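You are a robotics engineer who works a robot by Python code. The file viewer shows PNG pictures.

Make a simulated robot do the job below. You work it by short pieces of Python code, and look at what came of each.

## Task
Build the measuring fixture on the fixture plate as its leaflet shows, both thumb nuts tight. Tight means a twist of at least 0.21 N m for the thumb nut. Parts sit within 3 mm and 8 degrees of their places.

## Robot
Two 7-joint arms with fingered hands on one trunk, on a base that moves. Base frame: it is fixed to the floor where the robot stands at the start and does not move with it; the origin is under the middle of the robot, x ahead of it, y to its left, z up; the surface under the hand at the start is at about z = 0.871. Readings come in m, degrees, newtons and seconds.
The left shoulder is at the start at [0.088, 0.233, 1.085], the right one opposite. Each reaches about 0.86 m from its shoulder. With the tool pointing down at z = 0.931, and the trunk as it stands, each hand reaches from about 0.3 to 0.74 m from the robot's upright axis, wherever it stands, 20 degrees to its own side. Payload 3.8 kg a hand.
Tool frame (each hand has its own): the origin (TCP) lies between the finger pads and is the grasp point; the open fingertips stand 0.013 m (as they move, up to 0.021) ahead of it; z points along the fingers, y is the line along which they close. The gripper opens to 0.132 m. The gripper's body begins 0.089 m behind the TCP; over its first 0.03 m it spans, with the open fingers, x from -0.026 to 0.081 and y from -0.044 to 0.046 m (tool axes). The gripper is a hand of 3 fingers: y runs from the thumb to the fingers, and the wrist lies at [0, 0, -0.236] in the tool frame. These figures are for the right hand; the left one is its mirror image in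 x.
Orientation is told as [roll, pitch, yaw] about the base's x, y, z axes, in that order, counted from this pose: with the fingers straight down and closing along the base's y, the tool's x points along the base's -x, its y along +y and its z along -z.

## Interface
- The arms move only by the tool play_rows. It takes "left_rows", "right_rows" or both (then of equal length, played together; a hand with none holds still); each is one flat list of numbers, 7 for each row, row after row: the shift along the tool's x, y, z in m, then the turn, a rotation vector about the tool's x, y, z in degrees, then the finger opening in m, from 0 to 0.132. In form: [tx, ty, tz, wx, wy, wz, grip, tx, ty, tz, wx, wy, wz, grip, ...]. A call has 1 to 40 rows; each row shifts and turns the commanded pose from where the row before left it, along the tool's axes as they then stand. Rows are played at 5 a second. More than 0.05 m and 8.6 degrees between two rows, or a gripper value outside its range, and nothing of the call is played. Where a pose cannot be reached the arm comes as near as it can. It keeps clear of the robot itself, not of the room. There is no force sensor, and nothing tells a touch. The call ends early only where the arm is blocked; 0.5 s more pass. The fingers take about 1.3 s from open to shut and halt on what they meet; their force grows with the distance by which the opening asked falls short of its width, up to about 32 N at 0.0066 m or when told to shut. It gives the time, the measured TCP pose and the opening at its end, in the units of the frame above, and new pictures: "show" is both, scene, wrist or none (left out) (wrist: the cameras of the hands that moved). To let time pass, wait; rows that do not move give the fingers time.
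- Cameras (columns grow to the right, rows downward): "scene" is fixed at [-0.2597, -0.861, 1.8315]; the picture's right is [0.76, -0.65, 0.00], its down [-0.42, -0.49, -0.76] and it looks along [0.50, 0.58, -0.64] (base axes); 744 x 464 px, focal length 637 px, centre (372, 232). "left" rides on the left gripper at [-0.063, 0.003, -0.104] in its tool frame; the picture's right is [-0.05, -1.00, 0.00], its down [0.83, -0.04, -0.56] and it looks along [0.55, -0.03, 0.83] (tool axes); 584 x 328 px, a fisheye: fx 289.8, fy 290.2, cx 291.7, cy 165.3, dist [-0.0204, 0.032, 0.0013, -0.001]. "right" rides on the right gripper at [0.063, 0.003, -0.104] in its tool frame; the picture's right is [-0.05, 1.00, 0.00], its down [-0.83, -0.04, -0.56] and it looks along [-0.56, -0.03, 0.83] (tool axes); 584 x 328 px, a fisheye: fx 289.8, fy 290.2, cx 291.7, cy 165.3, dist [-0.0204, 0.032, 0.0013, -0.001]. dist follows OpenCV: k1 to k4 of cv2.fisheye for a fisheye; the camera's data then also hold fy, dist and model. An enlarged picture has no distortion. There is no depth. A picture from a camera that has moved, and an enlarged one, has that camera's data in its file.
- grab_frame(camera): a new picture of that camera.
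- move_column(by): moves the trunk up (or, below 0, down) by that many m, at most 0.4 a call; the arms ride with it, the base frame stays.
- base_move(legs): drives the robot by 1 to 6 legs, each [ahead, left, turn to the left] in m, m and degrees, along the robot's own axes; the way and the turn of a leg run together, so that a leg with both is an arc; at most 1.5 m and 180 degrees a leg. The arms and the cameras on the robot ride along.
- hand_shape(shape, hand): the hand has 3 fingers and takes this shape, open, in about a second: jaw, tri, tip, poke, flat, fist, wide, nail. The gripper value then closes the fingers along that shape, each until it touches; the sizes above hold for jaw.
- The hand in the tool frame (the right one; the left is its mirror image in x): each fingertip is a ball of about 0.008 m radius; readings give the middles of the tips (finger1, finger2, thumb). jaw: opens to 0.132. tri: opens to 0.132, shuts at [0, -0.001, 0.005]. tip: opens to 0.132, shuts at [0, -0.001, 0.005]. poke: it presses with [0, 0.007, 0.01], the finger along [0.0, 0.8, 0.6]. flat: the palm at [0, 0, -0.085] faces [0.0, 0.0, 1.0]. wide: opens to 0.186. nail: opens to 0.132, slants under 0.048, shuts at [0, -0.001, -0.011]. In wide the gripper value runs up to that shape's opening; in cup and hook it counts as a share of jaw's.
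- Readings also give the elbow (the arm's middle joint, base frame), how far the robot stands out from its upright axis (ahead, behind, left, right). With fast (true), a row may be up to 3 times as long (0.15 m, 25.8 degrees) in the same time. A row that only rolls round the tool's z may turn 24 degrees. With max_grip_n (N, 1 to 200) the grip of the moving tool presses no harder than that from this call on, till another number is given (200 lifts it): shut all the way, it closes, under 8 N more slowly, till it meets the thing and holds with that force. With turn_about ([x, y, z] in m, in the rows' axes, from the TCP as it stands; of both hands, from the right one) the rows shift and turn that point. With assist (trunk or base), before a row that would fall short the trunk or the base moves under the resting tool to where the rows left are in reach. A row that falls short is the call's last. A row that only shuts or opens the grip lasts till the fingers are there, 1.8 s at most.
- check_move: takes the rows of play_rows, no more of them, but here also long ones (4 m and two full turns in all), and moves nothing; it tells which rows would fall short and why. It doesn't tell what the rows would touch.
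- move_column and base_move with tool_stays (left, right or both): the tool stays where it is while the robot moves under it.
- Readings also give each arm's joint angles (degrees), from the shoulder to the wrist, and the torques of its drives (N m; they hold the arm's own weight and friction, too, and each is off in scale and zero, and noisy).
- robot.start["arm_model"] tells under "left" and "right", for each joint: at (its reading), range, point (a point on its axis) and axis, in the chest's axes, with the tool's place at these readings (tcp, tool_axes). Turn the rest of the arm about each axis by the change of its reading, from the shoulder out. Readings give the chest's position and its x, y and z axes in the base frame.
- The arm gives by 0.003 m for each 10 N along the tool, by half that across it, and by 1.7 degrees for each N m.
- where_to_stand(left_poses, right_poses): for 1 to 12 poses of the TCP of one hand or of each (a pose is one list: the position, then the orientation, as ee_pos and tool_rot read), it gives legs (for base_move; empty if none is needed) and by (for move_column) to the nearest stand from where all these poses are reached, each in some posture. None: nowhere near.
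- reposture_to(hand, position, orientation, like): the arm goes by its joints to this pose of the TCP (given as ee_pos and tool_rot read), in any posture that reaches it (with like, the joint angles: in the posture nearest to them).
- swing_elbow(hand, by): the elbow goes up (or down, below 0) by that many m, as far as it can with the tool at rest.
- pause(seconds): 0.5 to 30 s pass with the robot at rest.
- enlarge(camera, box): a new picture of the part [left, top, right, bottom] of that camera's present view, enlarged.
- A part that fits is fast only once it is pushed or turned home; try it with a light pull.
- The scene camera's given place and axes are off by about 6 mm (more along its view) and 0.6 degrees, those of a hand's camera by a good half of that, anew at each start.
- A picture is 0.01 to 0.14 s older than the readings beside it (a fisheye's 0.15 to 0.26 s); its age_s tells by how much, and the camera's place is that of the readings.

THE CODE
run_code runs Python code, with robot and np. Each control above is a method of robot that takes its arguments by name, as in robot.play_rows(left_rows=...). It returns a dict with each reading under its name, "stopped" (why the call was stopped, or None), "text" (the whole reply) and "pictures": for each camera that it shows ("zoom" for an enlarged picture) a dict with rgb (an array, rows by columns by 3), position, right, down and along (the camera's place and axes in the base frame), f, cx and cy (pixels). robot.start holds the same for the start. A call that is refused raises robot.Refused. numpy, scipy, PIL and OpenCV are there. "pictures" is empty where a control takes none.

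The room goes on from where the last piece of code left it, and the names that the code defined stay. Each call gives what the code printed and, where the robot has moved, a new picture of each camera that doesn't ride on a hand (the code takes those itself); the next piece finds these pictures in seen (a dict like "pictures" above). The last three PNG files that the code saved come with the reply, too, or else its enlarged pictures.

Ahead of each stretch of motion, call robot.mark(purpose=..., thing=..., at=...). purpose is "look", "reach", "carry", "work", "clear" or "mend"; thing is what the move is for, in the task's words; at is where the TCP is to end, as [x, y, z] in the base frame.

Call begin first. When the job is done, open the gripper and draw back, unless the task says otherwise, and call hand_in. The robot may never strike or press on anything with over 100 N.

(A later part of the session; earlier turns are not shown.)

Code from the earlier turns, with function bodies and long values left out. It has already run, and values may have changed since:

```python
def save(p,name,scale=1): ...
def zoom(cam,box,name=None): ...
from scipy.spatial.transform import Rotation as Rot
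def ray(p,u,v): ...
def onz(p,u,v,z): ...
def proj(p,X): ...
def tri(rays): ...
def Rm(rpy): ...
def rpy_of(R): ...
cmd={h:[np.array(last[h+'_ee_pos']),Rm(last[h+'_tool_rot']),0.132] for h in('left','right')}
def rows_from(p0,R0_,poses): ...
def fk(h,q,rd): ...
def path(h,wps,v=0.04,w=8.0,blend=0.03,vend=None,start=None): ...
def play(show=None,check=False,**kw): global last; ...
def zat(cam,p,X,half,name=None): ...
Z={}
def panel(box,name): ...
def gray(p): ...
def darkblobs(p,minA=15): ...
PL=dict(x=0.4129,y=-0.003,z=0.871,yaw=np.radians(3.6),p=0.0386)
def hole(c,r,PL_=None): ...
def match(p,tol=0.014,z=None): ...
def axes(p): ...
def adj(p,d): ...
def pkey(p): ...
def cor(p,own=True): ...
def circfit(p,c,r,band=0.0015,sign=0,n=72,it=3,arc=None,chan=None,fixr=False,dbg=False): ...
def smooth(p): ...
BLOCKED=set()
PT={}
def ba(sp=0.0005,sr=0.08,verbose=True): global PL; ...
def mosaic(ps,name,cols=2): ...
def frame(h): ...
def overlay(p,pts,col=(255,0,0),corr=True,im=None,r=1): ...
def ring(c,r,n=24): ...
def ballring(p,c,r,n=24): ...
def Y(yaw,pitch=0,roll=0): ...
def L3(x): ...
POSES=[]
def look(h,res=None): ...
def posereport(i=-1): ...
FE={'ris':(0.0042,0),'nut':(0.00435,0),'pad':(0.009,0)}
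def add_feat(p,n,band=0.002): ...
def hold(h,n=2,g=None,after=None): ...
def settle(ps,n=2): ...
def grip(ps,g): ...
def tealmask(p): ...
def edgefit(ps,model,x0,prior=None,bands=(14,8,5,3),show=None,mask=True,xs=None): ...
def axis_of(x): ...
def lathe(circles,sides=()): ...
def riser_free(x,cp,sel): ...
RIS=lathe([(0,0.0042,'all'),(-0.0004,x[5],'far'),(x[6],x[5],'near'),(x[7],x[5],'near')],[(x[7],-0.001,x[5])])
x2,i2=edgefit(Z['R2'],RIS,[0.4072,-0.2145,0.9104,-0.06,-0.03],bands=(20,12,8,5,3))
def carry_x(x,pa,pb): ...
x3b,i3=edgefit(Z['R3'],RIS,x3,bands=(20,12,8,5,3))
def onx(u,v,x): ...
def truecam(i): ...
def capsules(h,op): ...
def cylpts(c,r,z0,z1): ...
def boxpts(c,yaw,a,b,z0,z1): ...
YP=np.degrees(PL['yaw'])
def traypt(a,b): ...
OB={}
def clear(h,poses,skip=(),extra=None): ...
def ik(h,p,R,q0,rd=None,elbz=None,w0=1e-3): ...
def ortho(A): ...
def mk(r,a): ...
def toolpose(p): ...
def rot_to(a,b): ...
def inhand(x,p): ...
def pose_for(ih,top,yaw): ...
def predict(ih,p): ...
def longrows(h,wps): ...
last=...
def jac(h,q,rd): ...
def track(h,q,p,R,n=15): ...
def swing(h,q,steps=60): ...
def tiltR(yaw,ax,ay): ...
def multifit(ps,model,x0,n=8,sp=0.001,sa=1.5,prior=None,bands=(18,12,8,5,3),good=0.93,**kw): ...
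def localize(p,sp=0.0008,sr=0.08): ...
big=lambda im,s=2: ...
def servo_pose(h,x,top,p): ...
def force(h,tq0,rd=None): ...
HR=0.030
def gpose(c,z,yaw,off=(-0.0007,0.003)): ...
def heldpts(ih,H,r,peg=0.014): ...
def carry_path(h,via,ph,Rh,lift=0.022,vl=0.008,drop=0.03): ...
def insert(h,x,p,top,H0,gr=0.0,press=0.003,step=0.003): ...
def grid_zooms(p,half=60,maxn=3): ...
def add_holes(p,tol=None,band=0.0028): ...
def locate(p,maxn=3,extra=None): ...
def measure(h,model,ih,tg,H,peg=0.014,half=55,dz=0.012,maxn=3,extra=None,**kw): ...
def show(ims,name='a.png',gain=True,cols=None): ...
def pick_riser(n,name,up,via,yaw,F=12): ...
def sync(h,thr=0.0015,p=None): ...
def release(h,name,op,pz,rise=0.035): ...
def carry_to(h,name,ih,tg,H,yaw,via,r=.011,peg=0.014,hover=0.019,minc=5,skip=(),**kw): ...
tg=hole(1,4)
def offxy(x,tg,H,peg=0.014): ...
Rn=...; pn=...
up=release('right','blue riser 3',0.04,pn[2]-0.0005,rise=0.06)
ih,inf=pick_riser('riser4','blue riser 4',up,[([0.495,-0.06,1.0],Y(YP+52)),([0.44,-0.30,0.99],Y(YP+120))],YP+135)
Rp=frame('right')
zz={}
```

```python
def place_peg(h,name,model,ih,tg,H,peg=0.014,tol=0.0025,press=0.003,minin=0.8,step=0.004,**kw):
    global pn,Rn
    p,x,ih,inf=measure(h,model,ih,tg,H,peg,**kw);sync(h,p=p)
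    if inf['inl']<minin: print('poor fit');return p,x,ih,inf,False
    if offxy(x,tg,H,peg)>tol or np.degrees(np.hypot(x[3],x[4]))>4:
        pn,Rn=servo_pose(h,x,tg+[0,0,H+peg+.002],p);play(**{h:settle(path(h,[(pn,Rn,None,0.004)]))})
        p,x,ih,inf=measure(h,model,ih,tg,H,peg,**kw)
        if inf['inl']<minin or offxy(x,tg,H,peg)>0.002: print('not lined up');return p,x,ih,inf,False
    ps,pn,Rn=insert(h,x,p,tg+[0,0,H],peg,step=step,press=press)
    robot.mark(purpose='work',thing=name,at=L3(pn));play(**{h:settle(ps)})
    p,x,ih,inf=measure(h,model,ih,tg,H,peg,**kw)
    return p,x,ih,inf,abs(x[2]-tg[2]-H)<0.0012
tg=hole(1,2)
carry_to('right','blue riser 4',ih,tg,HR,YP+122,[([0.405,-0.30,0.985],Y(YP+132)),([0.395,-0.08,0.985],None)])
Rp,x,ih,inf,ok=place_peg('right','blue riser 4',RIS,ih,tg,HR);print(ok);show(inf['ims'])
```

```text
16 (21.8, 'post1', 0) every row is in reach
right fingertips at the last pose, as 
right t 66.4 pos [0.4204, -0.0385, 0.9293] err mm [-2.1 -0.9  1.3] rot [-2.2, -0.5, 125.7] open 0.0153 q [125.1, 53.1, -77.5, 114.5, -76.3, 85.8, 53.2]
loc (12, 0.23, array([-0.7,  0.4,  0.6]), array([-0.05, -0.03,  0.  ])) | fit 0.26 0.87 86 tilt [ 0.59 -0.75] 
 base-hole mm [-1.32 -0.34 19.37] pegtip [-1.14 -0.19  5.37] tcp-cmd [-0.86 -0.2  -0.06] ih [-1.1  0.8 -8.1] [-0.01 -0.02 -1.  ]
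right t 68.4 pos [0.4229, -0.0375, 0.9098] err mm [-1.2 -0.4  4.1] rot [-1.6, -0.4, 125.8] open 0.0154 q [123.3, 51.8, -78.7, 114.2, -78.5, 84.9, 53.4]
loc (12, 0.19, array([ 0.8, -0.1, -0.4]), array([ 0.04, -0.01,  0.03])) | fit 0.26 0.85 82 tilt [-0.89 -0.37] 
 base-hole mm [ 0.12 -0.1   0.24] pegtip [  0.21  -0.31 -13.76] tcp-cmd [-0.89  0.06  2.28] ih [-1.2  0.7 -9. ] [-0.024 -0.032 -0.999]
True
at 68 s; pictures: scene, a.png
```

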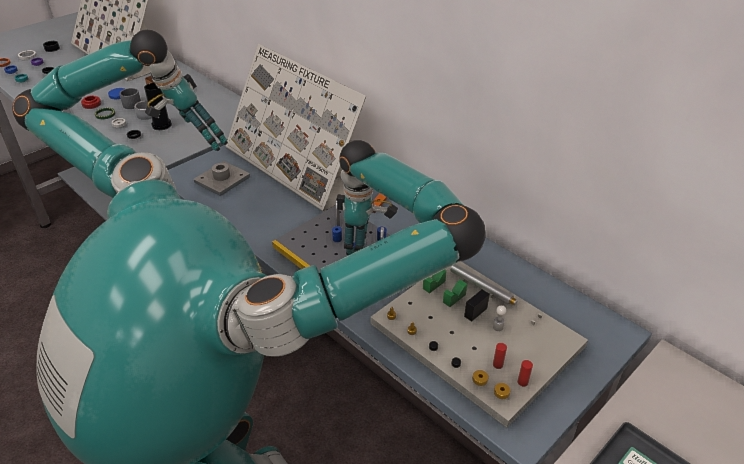

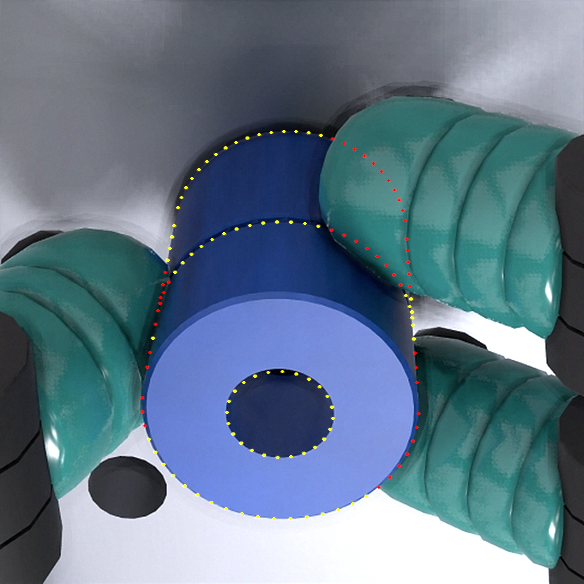

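```python
ZT=0.8805
def vprior(z=None): return lambda y:np.array([y[3]/1e-4,y[4]/1e-4]+([(y[2]-z)/1e-5] if z else []))
def m_pad(x,cp,sel): return lathe([(x[6]-.0006,x[5],'far'),(0.0005,x[5],'near')],[(0,x[6],x[5])])(x,cp,sel)
x,i1=edgefit([Z['R4_pad1']],m_pad,[*PT['pad1'][:2],ZT,0,0,.009,.01],prior=vprior(ZT),bands=(25,14,8,5,3),mask=False);print('pad',x*1e3,i1['inl'])
def m_pin(x,cp,sel): return lathe([(x[6]-.0006,x[5],'far'),(0.0005,x[5],'near'),(x[9],0.0016,'far')],[(0,x[6],x[5]),(x[6]+.002,x[8],x[7])])(x,cp,sel)
x,i2=edgefit([Z['R4_pin2']],m_pin,[*PT['pin2'][:2],ZT,0,0,.009,.01,.0039,.0235,.028],prior=lambda y:np.r_[vprior(ZT)(y),(y[8]-.0235)/1e-4],bands=(20,14,8,5,3),mask=False);print('pin',x*1e3,i2['inl'])
def m_nut(x,cp,sel): return lathe([(0,.00435,'all'),(0,x[5]-.0004,'all'),(x[6],x[5],'near')])(x,cp,sel)
x,i3=edgefit([Z['R4_nut2']],m_nut,[*PT['nut2'],0,0,.014,-.011],prior=vprior(PT['nut2'][2]),bands=(20,14,8,5,3),mask=False);print('nut',x*1e3,i3['inl'])
c0=onz(cor(Z['R4_post1']),283,412,0.931);print(c0,traypt(0,-0.224))
x,i4=multifit([Z['R4_post1']],m_pad,[*c0[:2],ZT,0,0,.010,.05],prior=vprior(ZT),bands=(25,14,8,5,3),mask=False,sa=0);print('post',x*1e3,i4['inl'])
show(i1['ims']+i2['ims']+i3['ims']+i4['ims'],cols=2)
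```

```text
Traceback (most recent call last):
  File "code63", line 5, in <module>
    x,i1=edgefit([Z['R4_pad1']],m_pad,[*PT['pad1'][:2],ZT,0,0,.009,.01],prior=vprior(ZT),bands=(25,14,8,5,3),mask=False);print('pad',x*1e3,i1['inl'])
         ~~~~~~~^^^^^^^^^^^^^^^^^^^^^^^^^^^^^^^^^^^^^^^^^^^^^^^^^^^^^^^^^^^^^^^^^^^^^^^^^^^^^^^^^^^^^^^^^^^^^^^^^^^^^^^^
  File "code24", line 31, in edgefit
    s_=least_squares(f,x,x_scale=1e-3 if xs is None else xs,diff_step=None);x=s_.x
  File "code24", line 28, in f
    e=((proj(q,model(y,q['position'],sel)[0])-tg)*nn).sum(1)[ok]/0.8;r.append(e/(1+e**2/2)**0.4)
        ~~~~~~~~~~~~~~~~~~~~~~~~~~~~~~~~~~~~~^~~
ValueError: operands could not be broadcast together with shapes (66,2) (68,2)
at 68 s; pictures: none, as the robot has not moved
```

```python
def lathe(circles,sides=()):
    def model(x,cp,sel):
        R=axis_of(x);c=R.T@(cp-x[:3]);X=[];T=[]
        if sel is None: sel=(np.arctan2(c[1],c[0]),np.hypot(c[0],c[1]),[int(np.clip(r*5000,24,64)) for h,r,k in circles])
        a0,d,ns=sel
        for (h,r,k),n in zip(circles,ns):
            al=np.arccos(min(r/d,0.95))
            t={'all':np.linspace(0,2*np.pi,n,endpoint=False),'near':np.linspace(-al,al,n//2)*0.95,'far':np.linspace(al+.1,2*np.pi-al-.1,n//2)}[k]+a0
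            X.append(np.stack([r*np.cos(t),r*np.sin(t),h+0*t],1));T.append(np.stack([-np.sin(t),np.cos(t),0*t],1))
        for h0,h1,r in sides:
            al=np.arccos(min(r/d,0.95));hh=np.linspace(h0,h1,14)[1:-1]
            for t in(a0-al,a0+al):
                X.append(np.stack([r*np.cos(t)+0*hh,r*np.sin(t)+0*hh,hh],1));T.append(np.tile([0,0,1.],(len(hh),1)))
        return np.vstack(X)@R.T+x[:3],np.vstack(T)@R.T,sel
    return model
x,i1=edgefit([Z['R4_pad1']],m_pad,[*PT['pad1'][:2],ZT,0,0,.009,.01],prior=vprior(ZT),bands=(25,14,8,5,3),mask=False);print('pad',x*1e3,i1['inl'])
def m_pin(x,cp,sel): return lathe([(x[6]-.0006,x[5],'far'),(0.0005,x[5],'near'),(x[9],0.0016,'far')],[(0,x[6],x[5]),(x[6]+.002,x[8],x[7])])(x,cp,sel)
x,i2=edgefit([Z['R4_pin2']],m_pin,[*PT['pin2'][:2],ZT,0,0,.009,.01,.0039,.0235,.028],prior=lambda y:np.r_[vprior(ZT)(y),(y[8]-.0235)/1e-4],bands=(20,14,8,5,3),mask=False);print('pin',x*1e3,i2['inl'])
def m_nut(x,cp,sel): return lathe([(0,.00435,'all'),(0,x[5]-.0004,'all'),(x[6],x[5],'near')])(x,cp,sel)
x,i3=edgefit([Z['R4_nut2']],m_nut,[*PT['nut2'],0,0,.014,-.011],prior=vprior(PT['nut2'][2]),bands=(20,14,8,5,3),mask=False);print('nut',x*1e3,i3['inl'])
c0=onz(cor(Z['R4_post1']),283,412,0.931);print(c0,traypt(0,-0.224))
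x,i4=multifit([Z['R4_post1']],m_pad,[*c0[:2],ZT,0,0,.010,.05],prior=vprior(ZT),bands=(25,14,8,5,3),mask=False,sa=0);print('post',x*1e3,i4['inl'])
show(i1['ims']+i2['ims']+i3['ims']+i4['ims'],cols=2)
```

```text
pad [ 360.9699 -333.5143  880.5      -0.0011    0.002     8.8772   10.6126] 0.97
pin [ 357.6039 -277.8537  880.5      -0.0064    0.0108    8.8509   10.6942    3.8921   23.5      28.3673] 0.96
nut [ 374.76   -489.6257  897.3743   -0.0023   -0.0006   14.0434  -10.6363] 1.0
[ 0.4223 -0.4422  0.931 ] [ 0.422  -0.4411  0.8805]
post [ 422.3788 -441.5898  880.5       0.0028    0.0005    9.939    52.2941] 0.97
at 68 s; pictures: a.png
```

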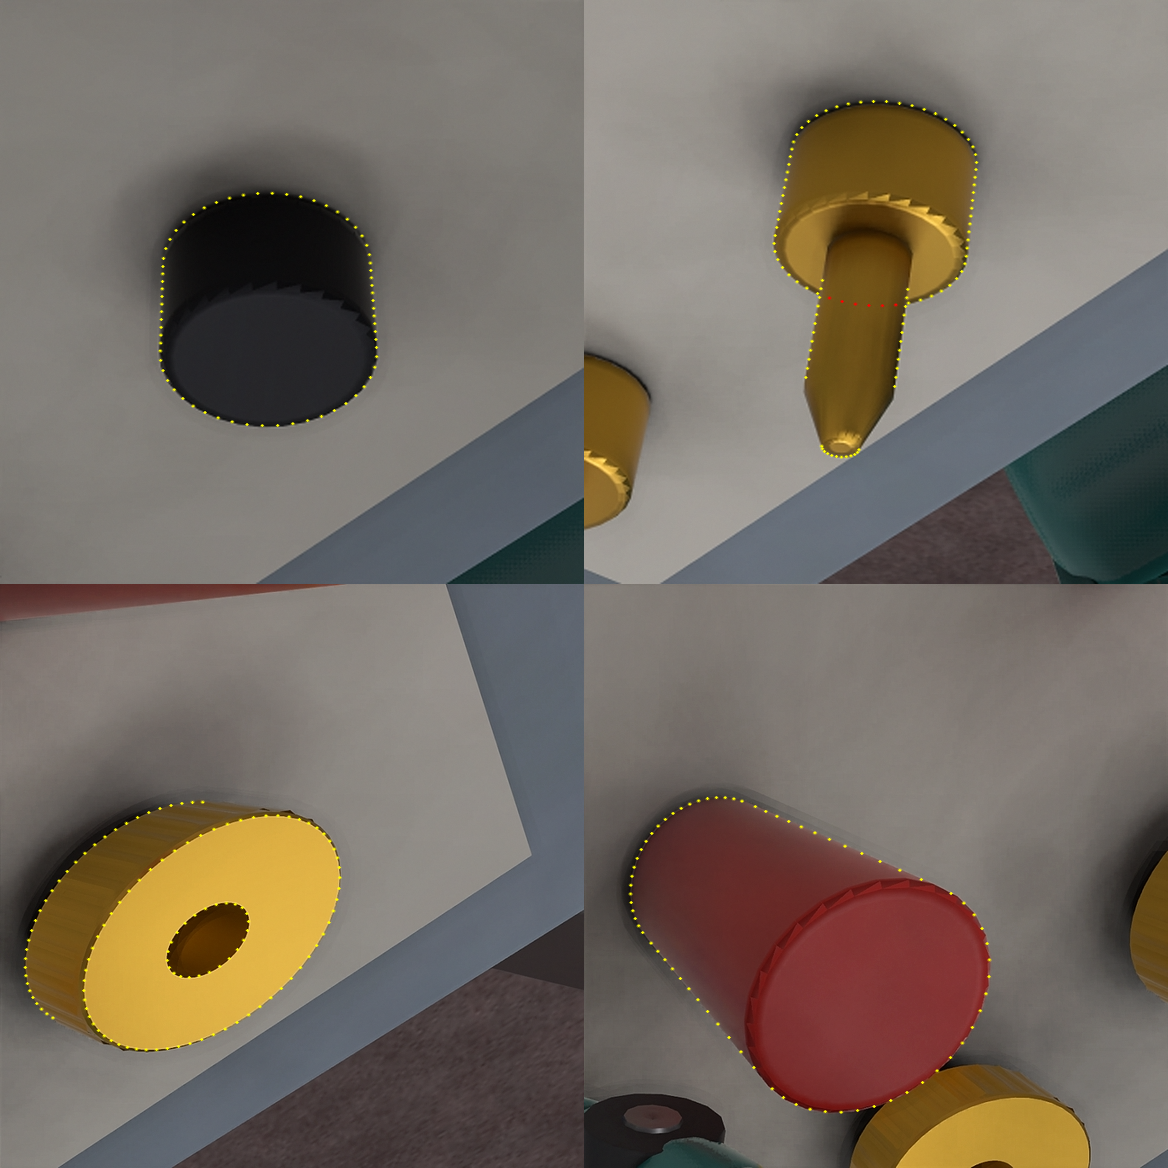

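```python
Lp=frame('left');print(locate(Lp,2))
tp,Rt=toolpose(Rp:=POSES[-1]['p'])
zl=zat('left',Lp,tp,18)
pts=np.vstack([ballring(cor(zl),tp+Rt@np.array(t_),0.008,20) for t_ in last['right_fingertips']])
sc=zoom('scene',[325,215,387,265]);sc['cam']='scene'
pts2=np.vstack([ballring(cor(sc),tp+Rt@np.array(t_),0.008,20) for t_ in last['right_fingertips']])
z=zat('right',Rp,tp,80)
pts3=np.vstack([ballring(cor(z),tp+Rt@np.array(t_),0.008,30) for t_ in last['right_fingertips']])
show([overlay(zl,pts),overlay(z,pts3),overlay(sc,pts2)],'a.png',gain=False)
for n,os in {'wp_bot':[('S_wp',315,383),('L2_wp',88,91)],'wp_top':[('S_wp',314,362),('L2_wp',88,114)],'wp_top2':[('S_wp',162,285),('L2_wp',561,35)],'wp_top3':[('S_wp',488,252),('L2_wp',122,499)],'wp_top4':[('S_wp',336,180),('L2_wp',476,457)]}.items():
    print(n,tri([ray(cor(Z[k]),u,v) for k,u,v in os]))
```

```text
(5, 0.2, array([ 0.7, -0.2,  0.4]), array([ 0.  ,  0.02, -0.  ]))
Traceback (most recent call last):
  File "code65", line 8, in <module>
    z=zat('right',Rp,tp,80)
  File "code6", line 3, in zat
    u,v=proj(p,X); H,W=p['rgb'].shape[:2]
                       ~^^^^^^^
KeyError: 'rgb'
at 68 s; pictures: 352_zoom.png, 353_zoom.png, 354_zoom.png
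```

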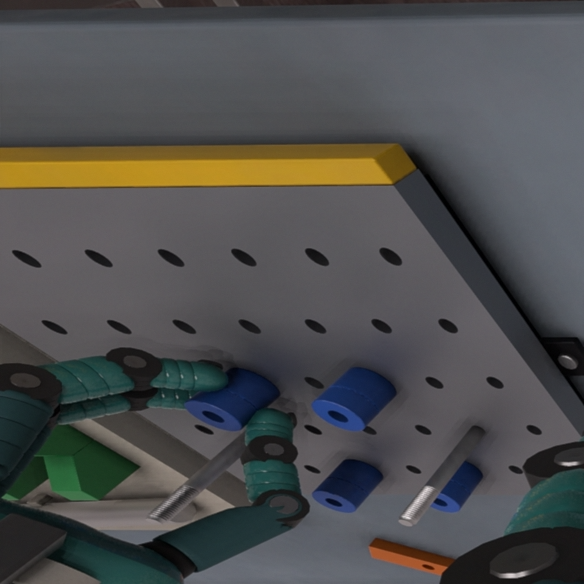

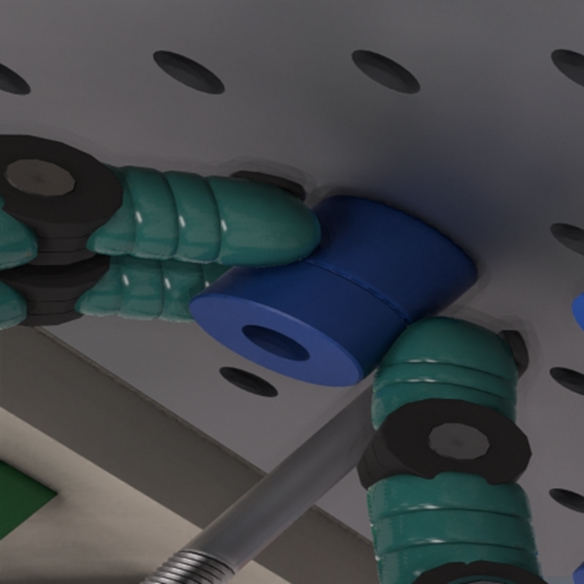

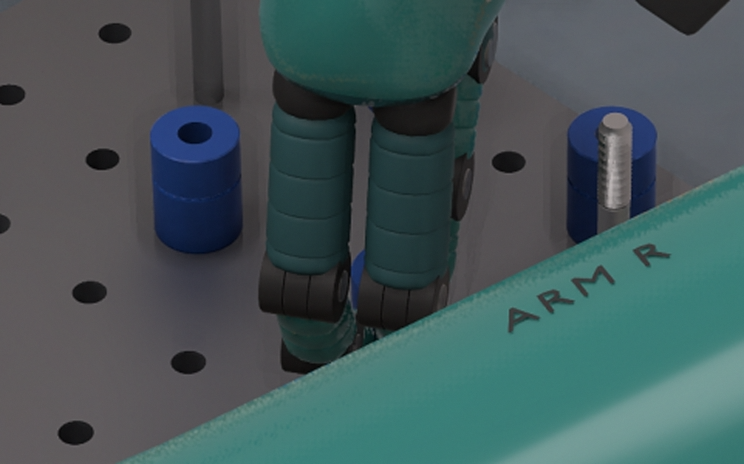

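```python
Rp=frame('right');z=zat('right',Rp,tp,80)
pts3=np.vstack([ballring(cor(z),tp+Rt@np.array(t_),0.008,30) for t_ in last['right_fingertips']])
show([overlay(zl,pts),overlay(z,pts3)],'a.png')
for n,os in {'wp_bot':[('S_wp',315,383),('L2_wp',88,91)],'wp_top':[('S_wp',314,362),('L2_wp',88,114)],'wp_top2':[('S_wp',162,285),('L2_wp',561,35)],'wp_top3':[('S_wp',488,252),('L2_wp',122,499)],'wp_top4':[('S_wp',336,180),('L2_wp',476,457)]}.items():
    print(n,tri([ray(cor(Z[k]),u,v) for k,u,v in os]))
print(tp,last['right_ee_pos'],last['right_fingertips'])
```

```text
wp_bot (array([0.3163, 0.3933, 0.8591]), [8.835822413313362e-06, 8.835822413395968e-06])
wp_top (array([0.317 , 0.3929, 0.8702]), [0.00045590360834124984, 0.00045590360834125206])
wp_top2 (array([0.296 , 0.4911, 0.8694]), [0.0003402941142786156, 0.00034029411427851817])
wp_top3 (array([0.4223, 0.4156, 0.8705]), [5.843215507336708e-05, 5.843215507358507e-05])
wp_top4 (array([0.4011, 0.514 , 0.8703]), [0.0002947692987845926, 0.000294769298784436])
[ 0.4232 -0.037   0.9079] [0.4229, -0.0375, 0.9098] [[0.0119, 0.0117, 0.0042], [-0.0117, 0.0129, 0.0034], [-0.0005, -0.0161, 0.0043]]
at 68 s; pictures: a.png
```

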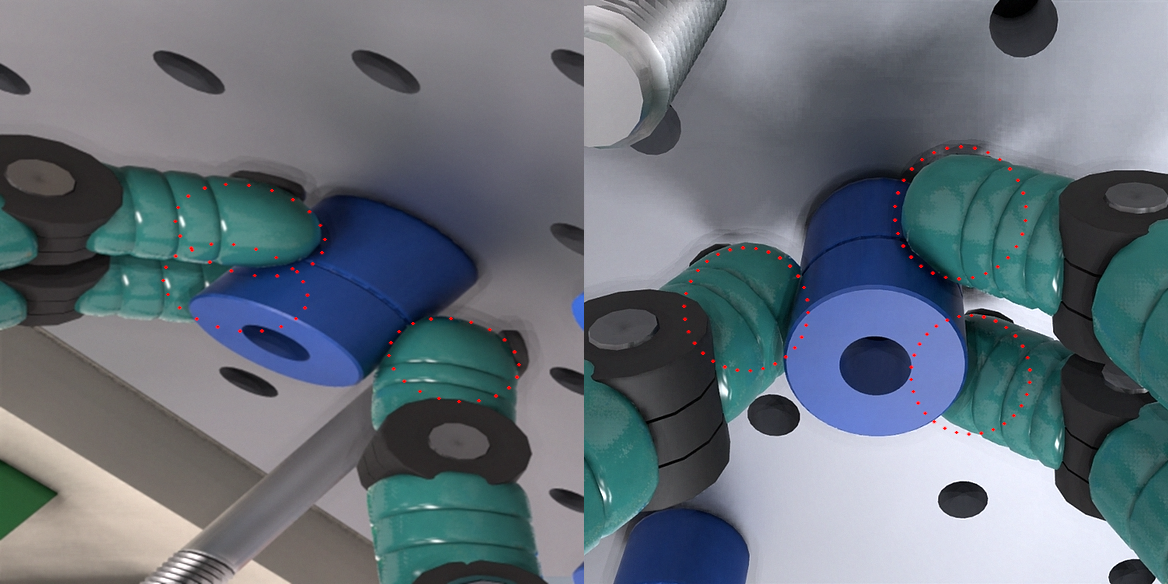

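```python
ZTAB=0.8585
PIN=lathe([(-.0006,.009,'far'),(-0.0096,.009,'near'),(0.0177,0.0016,'far')],[(-.010,0,.009),(.002,.013,.0039)])   # origin: top of the collar
PAD=lathe([(-.0006,.009,'far'),(-0.0096,.009,'near')],[(-.010,0,.009)])
up=release('right','blue riser 4',0.036,pn[2]-0.0005,rise=0.04)
OB['riser4']=cylpts(tg,0.011,PL['z'],PL['z']+.03);BLOCKED.add((1,2))
def reach(h,name,g,Rg,up,via,op,hover,skip=(),minc=3,drop=0.04):
    ps=path(h,([up] if up else [])+[(p,Rg if R is None else R,None) for p,R in via]+[(g+[0,0,hover+drop],Rg,op),(g+[0,0,hover],Rg,op,0.02)])
    cl=clear(h,ps[1:]+[(g,Rg,op)],skip=skip);tx=play(check=True,**{h:ps});print(len(ps),cl,tx[:60]);assert cl[0]>minc and tx.startswith('every'),tx
    robot.mark(purpose='reach',thing=name,at=L3(g));play(**{h:settle(ps)})
g,Rg=gpose(PT['pin1'],ZT+0.0135,YP+122,off=(-0.001,0.002))
reach('right','brass pin 1',g,Rg,up,[([0.385,-0.10,0.965],None)],0.034,0.022,skip=('pin1',),drop=0.025)
Rp=look('right');print(locate(Rp));save(Rp,'b.png',2)
c=np.array([*PT['pin1'][:2],ZT+.01]);z=zat('right',Rp,c+[0,0,.004],42)
x,inf=multifit(z,PIN,[*c,0,0],prior=vprior(),sa=0);print(inf['inl'],x[:3],c,inhand(x,Rp),toolpose(Rp)[0]-cmd['right'][0]);show(inf['ims'])
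```

```text
right t 69.7 pos [0.4216, -0.0375, 0.9064] err mm [-2.5 -0.4 -1.8] rot [-1.5, -0.3, 125.6] open 0.0353 q [123.3, 51.8, -78.7, 114.4, -78.5, 84.8, 53.6]
re-based by [-2.1 -0.1 -1.8]
9 (15.7, 'riser4', 0) every row is in reach
right fingertips at the last pose, as 
right t 72.0 pos [0.3557, -0.222, 0.9202] err mm [ 0.7 -1.3  4.2] rot [0.0, 0.0, 125.8] open 0.0344 q [114.7, 89.3, -72.2, 138.1, -73.4, 86.6, 39.4]
(12, 0.33, array([ 1.2, -0.1, -0.7]), array([ 0.01, -0.07, -0.06]))
0.83 [ 0.353  -0.221   0.8907] [ 0.3528 -0.221   0.8905] (array([-0.0023,  0.0016,  0.0284]), array([-0.0002,  0.0024, -1.    ])) [ 0.0007 -0.0012  0.0031]
at 72 s; pictures: scene, b.png, a.png
```

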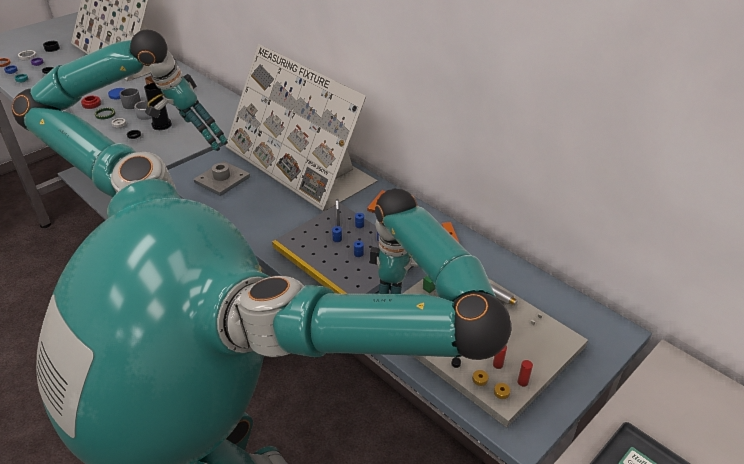

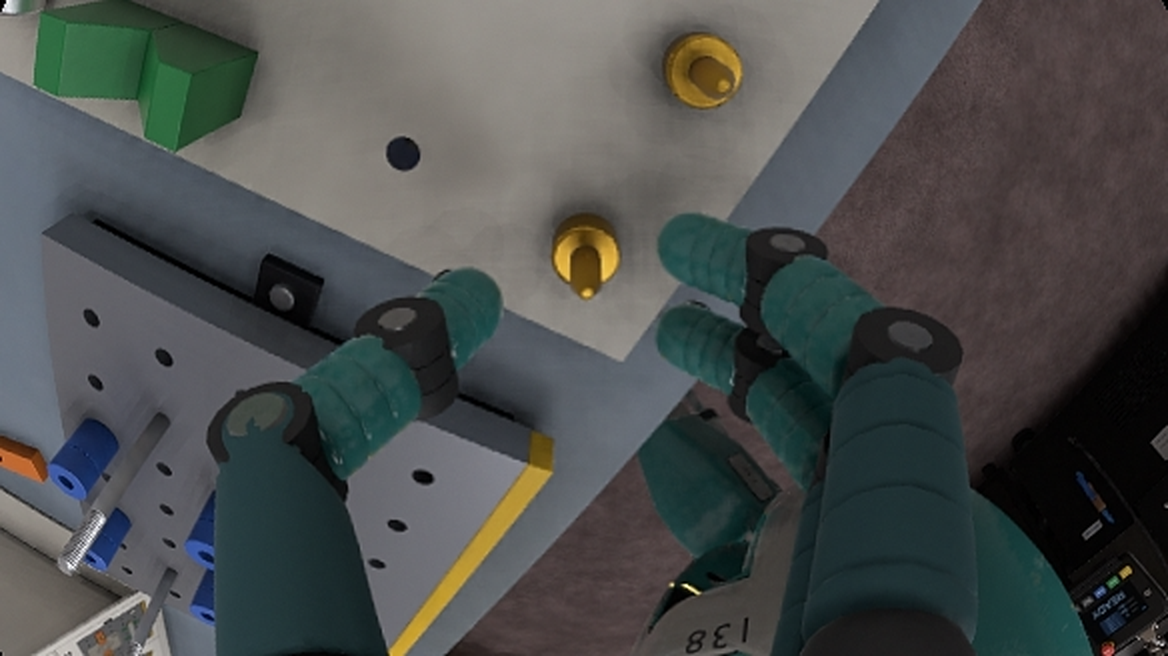

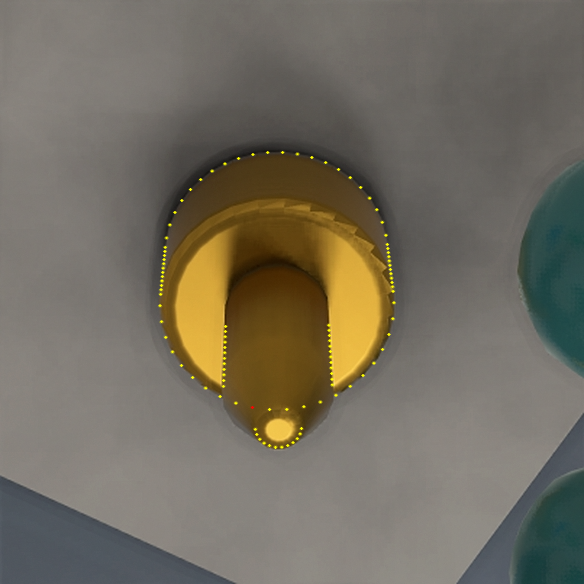

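```python
def release(h,name,op,pz,rise=0.035):
    p=cmd[h][0].copy();p[2]=pz;robot.mark(purpose='clear',thing=name,at=L3(p+[0,0,rise]))
    play(**{h:[(p,cmd[h][1],cmd[h][2]),(p,cmd[h][1],op)]})
    return (cmd[h][0]+[0,0,rise],None,op,0.025)
sync('right',thr=0,p=Rp)
PT['pin1'][:2]=x[:2];ih=inhand(x,Rp)
d=ih[0]-np.array([-0.001,0.002,0.0025]);g=cmd['right'][0]+Rg@d
play(right=settle(path('right',[(g+[0,0,.005],None,0.032,0.012),(g,None,None,0.004)],blend=0)));print(last['right_fingertips'],last['right_joint torques'])
Rp=look('right');print(locate(Rp));z=zat('right',Rp,c+[0,0,.004],50)
x,inf=multifit(z,PIN,[*x[:3],0,0],prior=vprior(),sa=0);print(inf['inl'],x[:3],inhand(x,Rp),toolpose(Rp)[0]-cmd['right'][0]);show(inf['ims'])
```

```text
re-based by [ 1.  -1.4  3.1]
right t 73.5 pos [0.3565, -0.2215, 0.896] err mm [ 0.9 -0.7  2.8] rot [0.1, 0.2, 125.6] open 0.0314 q [116.5, 89.2, -77.6, 139.3, -76.5, 83.4, 40.2]
[[0.0124, 0.0237, 0.0053], [-0.0124, 0.0244, 0.0049], [-0.0001, -0.0254, 0.0036]] [7.23, 0.71, 2.28, 0.3, 0.18, -0.38, 0.06]
(7, 0.22, array([ 1.1, -0.6,  0.1]), array([ 0.  ,  0.01, -0.01]))
0.84 [ 0.353  -0.2209  0.891 ] (array([-0.0012,  0.0019,  0.0036]), array([ 0.0032,  0.0012, -1.    ])) [-0.0003 -0.0001  0.0014]
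at 74 s; pictures: scene, a.png
```

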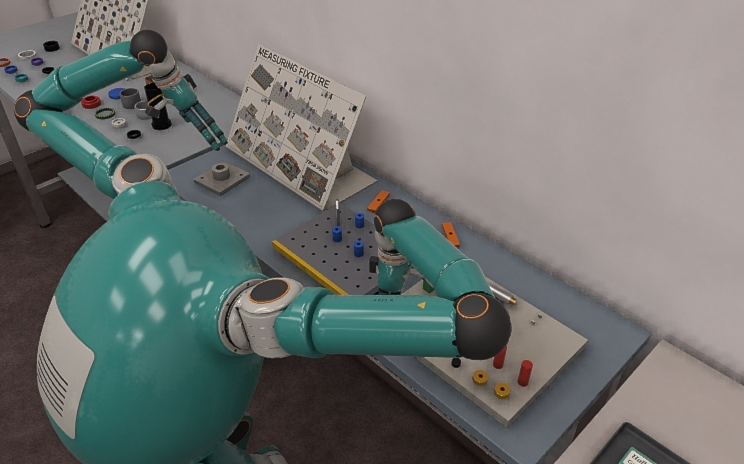

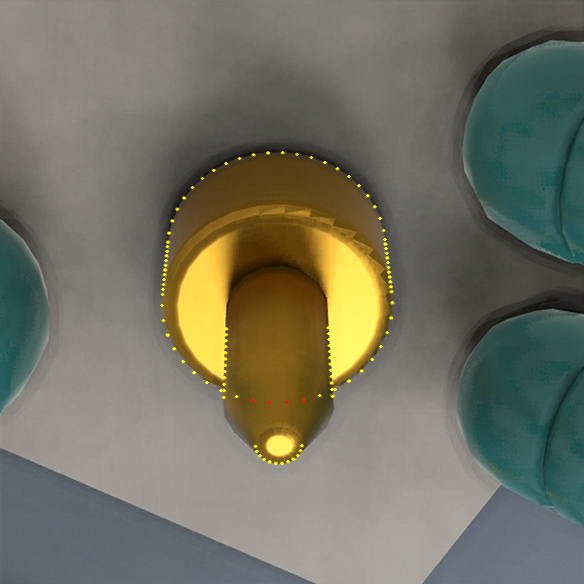

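```python
g2=g-[0,0,0.0015]
play(right=[(g2,Rg,0.032),(g2,Rg,0.0),(g2,Rg,0.0)],max_grip_n=8);print(last['right_fingertips'])
PIN=lathe([(-.0006,.0089,'far'),(-0.0098,.0089,'near'),(0.0177,0.0016,'far')],[(-.010,0,.0089),(.002,.013,.0039)])
PAD=lathe([(-.0006,.0089,'far'),(-0.0098,.0089,'near')],[(-.010,0,.0089)])
Rp=look('right');print(locate(Rp));z=zat('right',Rp,c+[0,0,.004],50)
x,inf=multifit(z,PIN,[*x[:3],0,0],sa=2,sp=0.0006);ih=inhand(x,Rp);print(inf['inl'],x[:3],np.degrees(x[3:]),ih,toolpose(Rp)[0]-cmd['right'][0]);show(inf['ims'])
```

```text
right t 74.6 pos [0.357, -0.2185, 0.8958] err mm [1.4 2.3 4.1] rot [-0.7, 0.1, 125.6] open 0.0151 q [116.4, 89.3, -77.5, 139.5, -76.8, 82.9, 40.4]
[[0.012, 0.0138, 0.0061], [-0.0121, 0.019, 0.0051], [-0.0007, -0.0159, 0.0053]]
(15, 0.28, array([ 0.9, -0.6,  1.1]), array([-0.03,  0.03,  0.07]))
0.86 [ 0.3533 -0.2213  0.8915] [-0.0063  0.0679] (array([0.0003, 0.0041, 0.0035]), array([ 0.0027, -0.0102, -0.9999])) [0.0008 0.0021 0.0034]
at 75 s; pictures: scene, a.png
```

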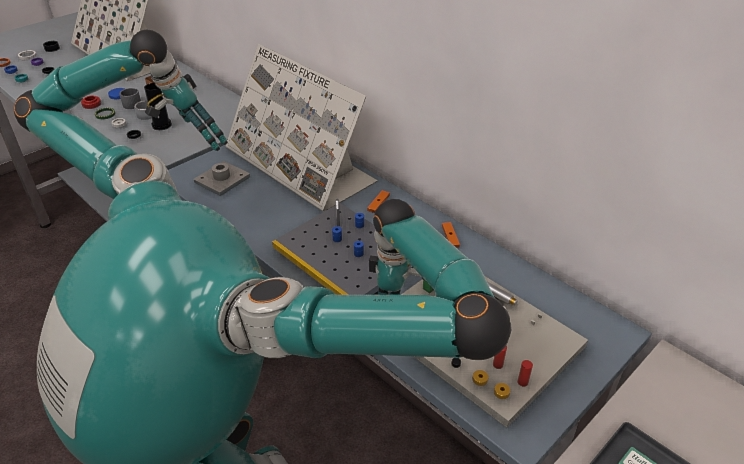

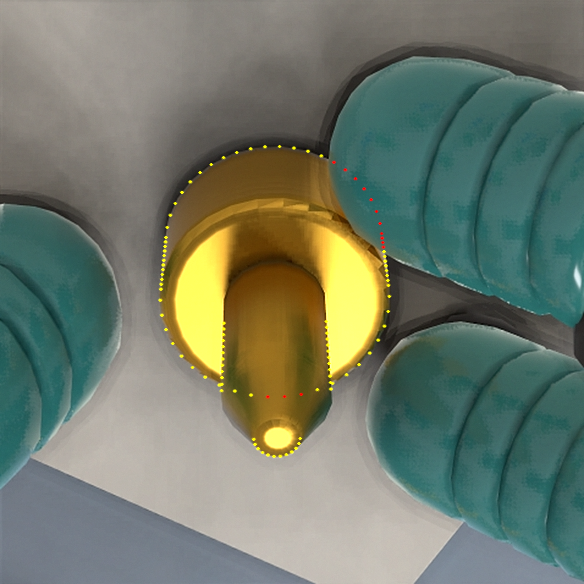

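```python
g3=g2+[0,0,0.0025]
play(right=[(g3,Rg,0.0)]*4,max_grip_n=12);print(last['right_fingertips'])
Rp=look('right');print(locate(Rp));z=zat('right',Rp,c+[0,0,.004],50)
x,inf=multifit(z,PIN,[*x[:3],0,0],sa=2,sp=0.0006);ih=inhand(x,Rp);print(inf['inl'],x[:3],np.degrees(x[3:]),ih,toolpose(Rp)[0]-cmd['right'][0]);show(inf['ims'])
```

```text
right t 75.6 pos [0.3556, -0.2189, 0.896] err mm [0.  1.9 1.8] rot [-0.2, 0.2, 125.7] open 0.0116 q [116.4, 88.9, -77.5, 139.4, -76.7, 83.3, 40.6]
[[0.0114, 0.0109, 0.0038], [-0.0117, 0.0153, 0.0042], [0.0, -0.0105, 0.0029]]
(15, 0.37, array([ 1.9,  0.7, -0.3]), array([ 0.03, -0.06,  0.02]))
0.74 [ 0.3512 -0.2204  0.8899] [ 1.947  -2.2333] (array([-0.0019,  0.0048,  0.0043]), array([ 0.0064,  0.0491, -0.9988])) [0.0006 0.0016 0.0001]
at 76 s; pictures: scene, a.png
```

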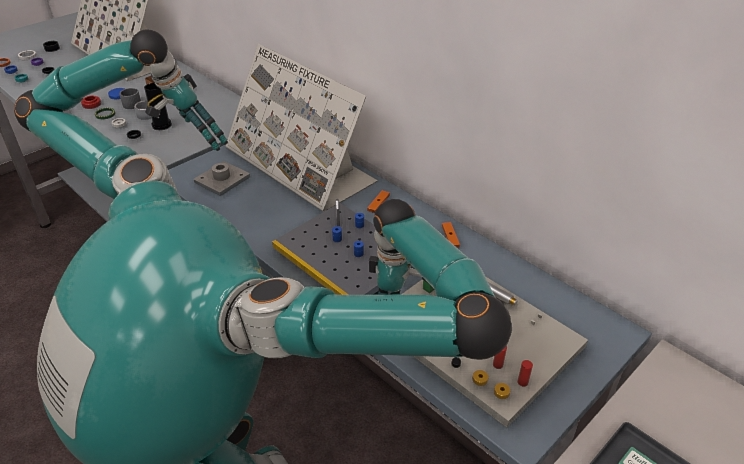

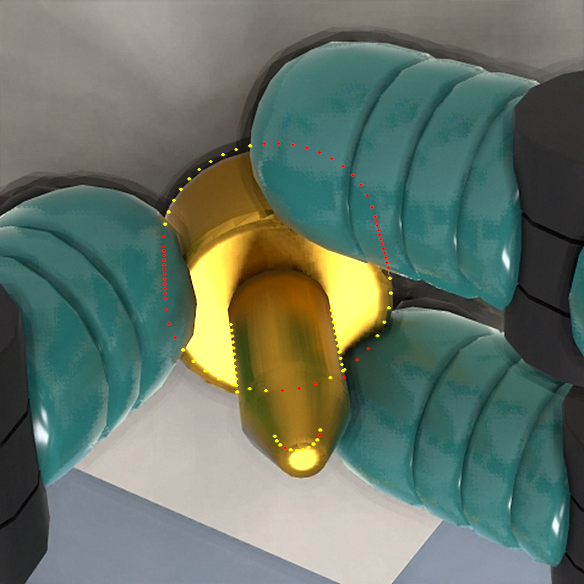

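```python
def lathe(circles,sides=()):
    def model(x,cp,sel):
        R=axis_of(x);c=R.T@(cp-x[:3]);X=[];T=[]
        if sel is None: sel=(np.arctan2(c[1],c[0]),np.hypot(c[0],c[1]),[int(np.clip(r*5000,24,64)) for h,r,k in circles])
        a0,d,ns=sel
        for (h,r,k),n in zip(circles,ns):
            al=np.arccos(min(r/d,0.95))
            if isinstance(k,tuple): t=np.radians(np.r_[np.linspace(k[0],k[1],n//4),-np.linspace(k[0],k[1],n//4)])+a0
            else: t={'all':np.linspace(0,2*np.pi,n,endpoint=False),'near':np.linspace(-al,al,n//2)*0.95,'far':np.linspace(al+.1,2*np.pi-al-.1,n//2)}[k]+a0
            X.append(np.stack([r*np.cos(t),r*np.sin(t),h+0*t],1));T.append(np.stack([-np.sin(t),np.cos(t),0*t],1))
        for h0,h1,r in sides:
            al=np.arccos(min(r/d,0.95));hh=np.linspace(h0,h1,14)[1:-1]
            for t in(a0-al,a0+al):
                X.append(np.stack([r*np.cos(t)+0*hh,r*np.sin(t)+0*hh,hh],1));T.append(np.tile([0,0,1.],(len(hh),1)))
        return np.vstack(X)@R.T+x[:3],np.vstack(T)@R.T,sel
    return model
robot.mark(purpose='carry',thing='brass pin 1',at=L3(hole(-1,4)+[0,0,.044]))
p0=cmd['right'][0]+[0.0006,0.0012,0];xg=x.copy();Rg0=Rp
play(right=settle([(p0+[0,0,s],Rg,0.0) for s in(0.004,0.010,0.017,0.024)]));print(last['right_fingertips'])
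Rp=look('right');print(locate(Rp))
z2=zat('right',Rp,[*PT['pin2'][:2],ZT+.014],34)
def m_pin(x,cp,sel): return lathe([(-.0006,.0089,(95,140)),(-0.0098,.0089,'near'),(x[5],x[6],'all'),(x[7],.0039,(90,125)),(0.0,.0039,'near')],[(-.010,0,.0089),(.002,.013,.0039)])(x,cp,sel)
xx,i2=edgefit([Z['R4_pin2'],z2],m_pin,[*PT['pin2'][:2],ZT+.0105,0,0,.018,.001,.0135],prior=vprior(),bands=(14,8,5,3),mask=False);print(xx*1e3,i2['inl'])
z=zat('right',Rp,predict(ih,Rp)[:3]+[0,0,.004],50)
show(i2['ims']+[z])
```

```text
right t 77.3 pos [0.3553, -0.2159, 0.9198] err mm [-0.9  3.7  1.6] rot [0.0, 0.2, 125.6] open 0.0001 q [118.8, 88.9, -75.3, 138.2, -72.5, 86.0, 40.3]
[[0.0122, 0.0046, 0.006], [-0.0118, 0.0097, 0.0053], [0.0007, -0.006, 0.0041]]
None
[ 356.6609 -276.5139  890.0938   -0.0136    0.0046   18.3663    0.7984   13.199 ] 0.71
at 78 s; pictures: scene, a.png
```

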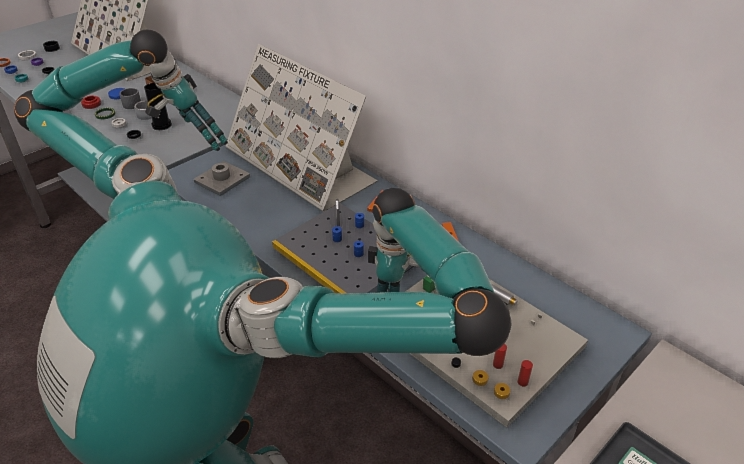

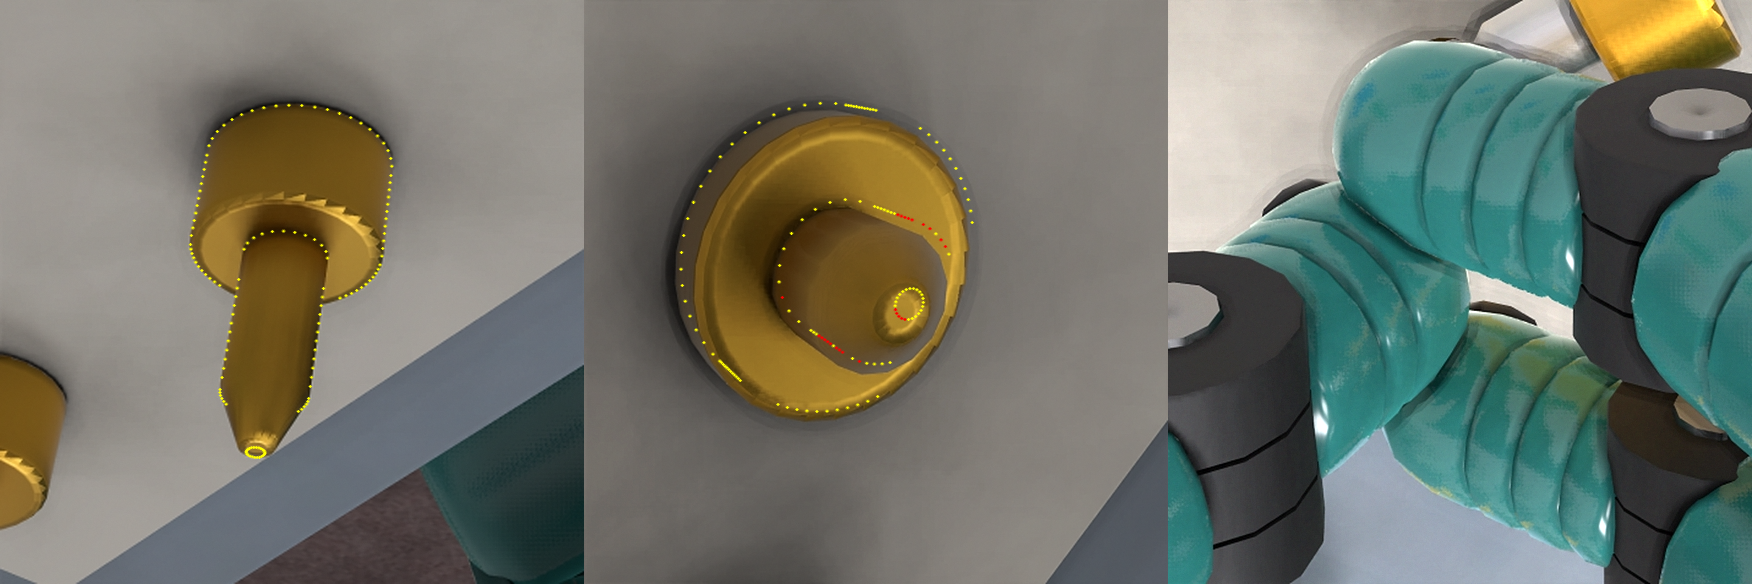

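```python
Rp=look('right');save(Rp,'a.png',2)
z=zoom('right',[270,40,440,160]);z['cam']='right'
sc=zoom('scene',[360,270,450,345]);sc['cam']='scene'
show([z,sc],'b.png',gain=False)
```

```text
at 78 s; pictures: a.png, b.png
```

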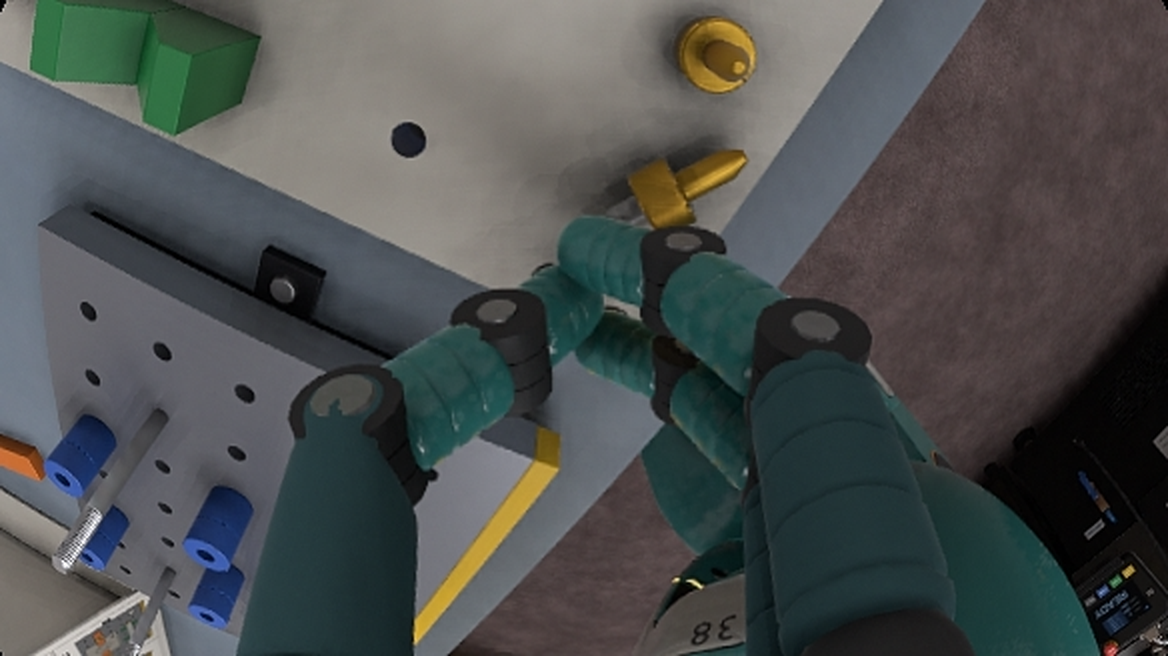

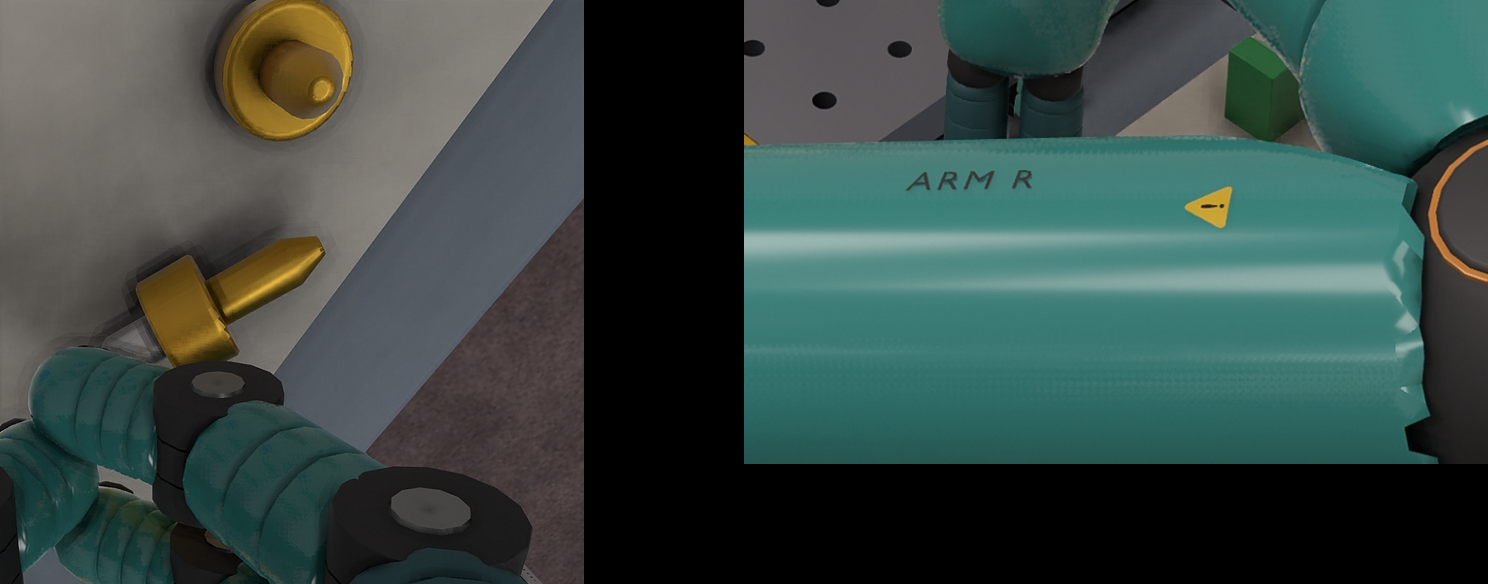

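```python
def tray_extra(p):
    for n in('thr1','thr2','thr3'):
        u,v=proj(cor(p),PT[n])
        if 12<u<572 and 12<v<316: add_feat(zat(p['cam'],p,PT[n],30),n,band=0.003)
print(locate(Rp,extra=tray_extra))
q=cor(Rp)
for zt in(0.0085,0.012,0.016): print(zt,onz(q,745/2,157/2,ZT+zt))
cc=onz(q,662/2,193/2,ZT+.0088);tt=onz(q,745/2,157/2,ZT+.012);a=(tt-cc)/np.linalg.norm(tt-cc);print(cc,tt,np.linalg.norm(tt-cc))
def xfrom(p,a): return np.r_[p,Rot.from_matrix(rot_to([0,0,1],a)).as_rotvec()[:2]]
PINS=lathe([(-.0003,.0089,'near'),(-0.0098,.0089,'near'),(0.018,0.0013,'near')],[(-.010,0,.0089),(.002,.013,.0039),(-.022,-.011,.0039)])
z=zat('right',Rp,cc+a*.003,45)
x,inf=multifit(z,PINS,xfrom(cc+a*.005,a),sa=6,sp=0.001,n=14);a=axis_of(x)[:,2];print(inf['inl'],x[:3],a,'peg tip',x[:3]-a*.024,'tip',x[:3]+a*.018,'hole',PT['pin1'])
print('tray front edge',onz(q,880/2,5/2,ZT),onz(q,730/2,225/2,ZT),'table edge',onz(q,980/2,5/2,ZTAB),onz(q,790/2,272/2,ZTAB))
show(inf['ims'])
```

```text
thr1 off mm [0.11 1.05] r 4.8
(30, 0.32, array([ 1.1, -0.6, -1.1]), array([-0.06, -0.12,  0.03]))
0.0085 [ 0.3357 -0.2612  0.889 ]
0.012 [ 0.3371 -0.2615  0.8925]
0.016 [ 0.3387 -0.2619  0.8965]
[ 0.3472 -0.2418  0.8893] [ 0.3371 -0.2615  0.8925] 0.022356315857350182
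0.81 [ 0.3444 -0.2456  0.8907] [-0.437  -0.8994  0.0126] peg tip [ 0.3549 -0.224   0.8904] tip [ 0.3366 -0.2618  0.891 ] hole [ 0.353  -0.221   0.9082]
tray front edge [ 0.3286 -0.3158  0.8805] [ 0.3234 -0.243   0.8805] table edge [ 0.2924 -0.3482  0.8585] [ 0.2848 -0.2373  0.8585]
at 78 s; pictures: a.png
```

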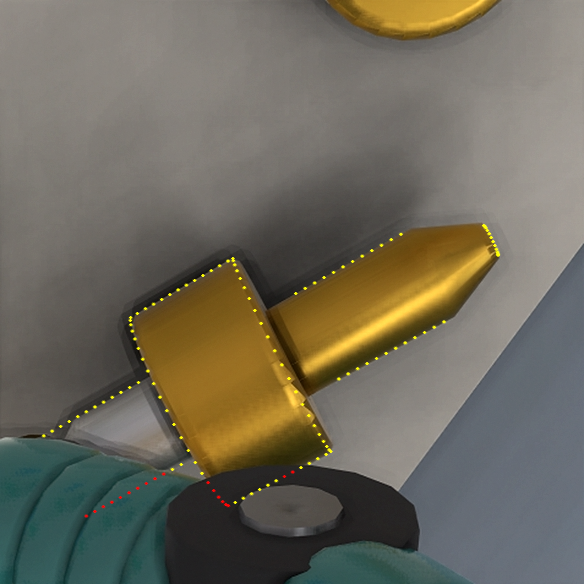

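```python
LY=x.copy();a=axis_of(LY)[:,2]
OB['pin1']=np.vstack([LY[:3]+(ring([0,0,s],r,12))@axis_of(LY).T for s,r in[(-.024,.004),(-.018,.004),(-.013,.004),(-.010,.009),(-.005,.009),(0,.009),(.004,.004),(.009,.004),(.013,.004),(.018,.0016)]])
for n in('pad1','pad2'): OB[n]=cylpts(PT[n],0.009,ZT,ZT+.0105)
sync('right',p=Rp)
Rg=Y(YP+144);g=np.array([*PT['pin2'][:2],ZT+.023])
robot.mark(purpose='reach',thing='brass pin 2',at=L3(g))
ps=path('right',[(cmd['right'][0]+[0,0,.015],None,None,.015),(g+[0,0,.045],Rg,None)]);print(clear('right',ps),clear('right',[(ps[-1][0],Rg,.132)]))
play(right=ps)
last=robot.hand_shape(shape='tip',hand='right');cmd['right'][2]=0.132
print(last['stopped'],last['time_s'],last['right_fingertips'],last['right_opening'])
play(right=settle(path('right',[(g+[0,0,.026],Rg,0.026,.02)])));print(last['right_fingertips'],last['right_opening'])
Rp=look('right');save(Rp,'a.png',2)
```

```text
re-based by [-0.6  2.9 -0.8]
(13.5, 'pin1', 0) (50.9, 'pad1', 0)
right t 79.5 pos [0.3572, -0.2767, 0.9501] err mm [0.7 0.5 1.6] rot [0.0, -0.1, 147.6] open 0.0001 q [117.3, 100.9, -71.0, 135.2, -67.7, 90.6, 4.3]
None 80.8 [[0.0118, 0.0718, 0.0073], [-0.0117, 0.0716, 0.0076], [0.0005, -0.0706, 0.0055]] 0.1228
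right t 82.9 pos [0.3567, -0.2766, 0.93] err mm [0.2 0.6 0.5] rot [0.0, -0.1, 147.5] open 0.033 q [114.7, 101.1, -72.0, 136.5, -70.5, 87.9, 4.6]
[[0.012, 0.022, 0.0044], [-0.0124, 0.0225, 0.0064], [0.0002, -0.0288, 0.0042]] 0.033
at 83 s; pictures: scene, a.png
```

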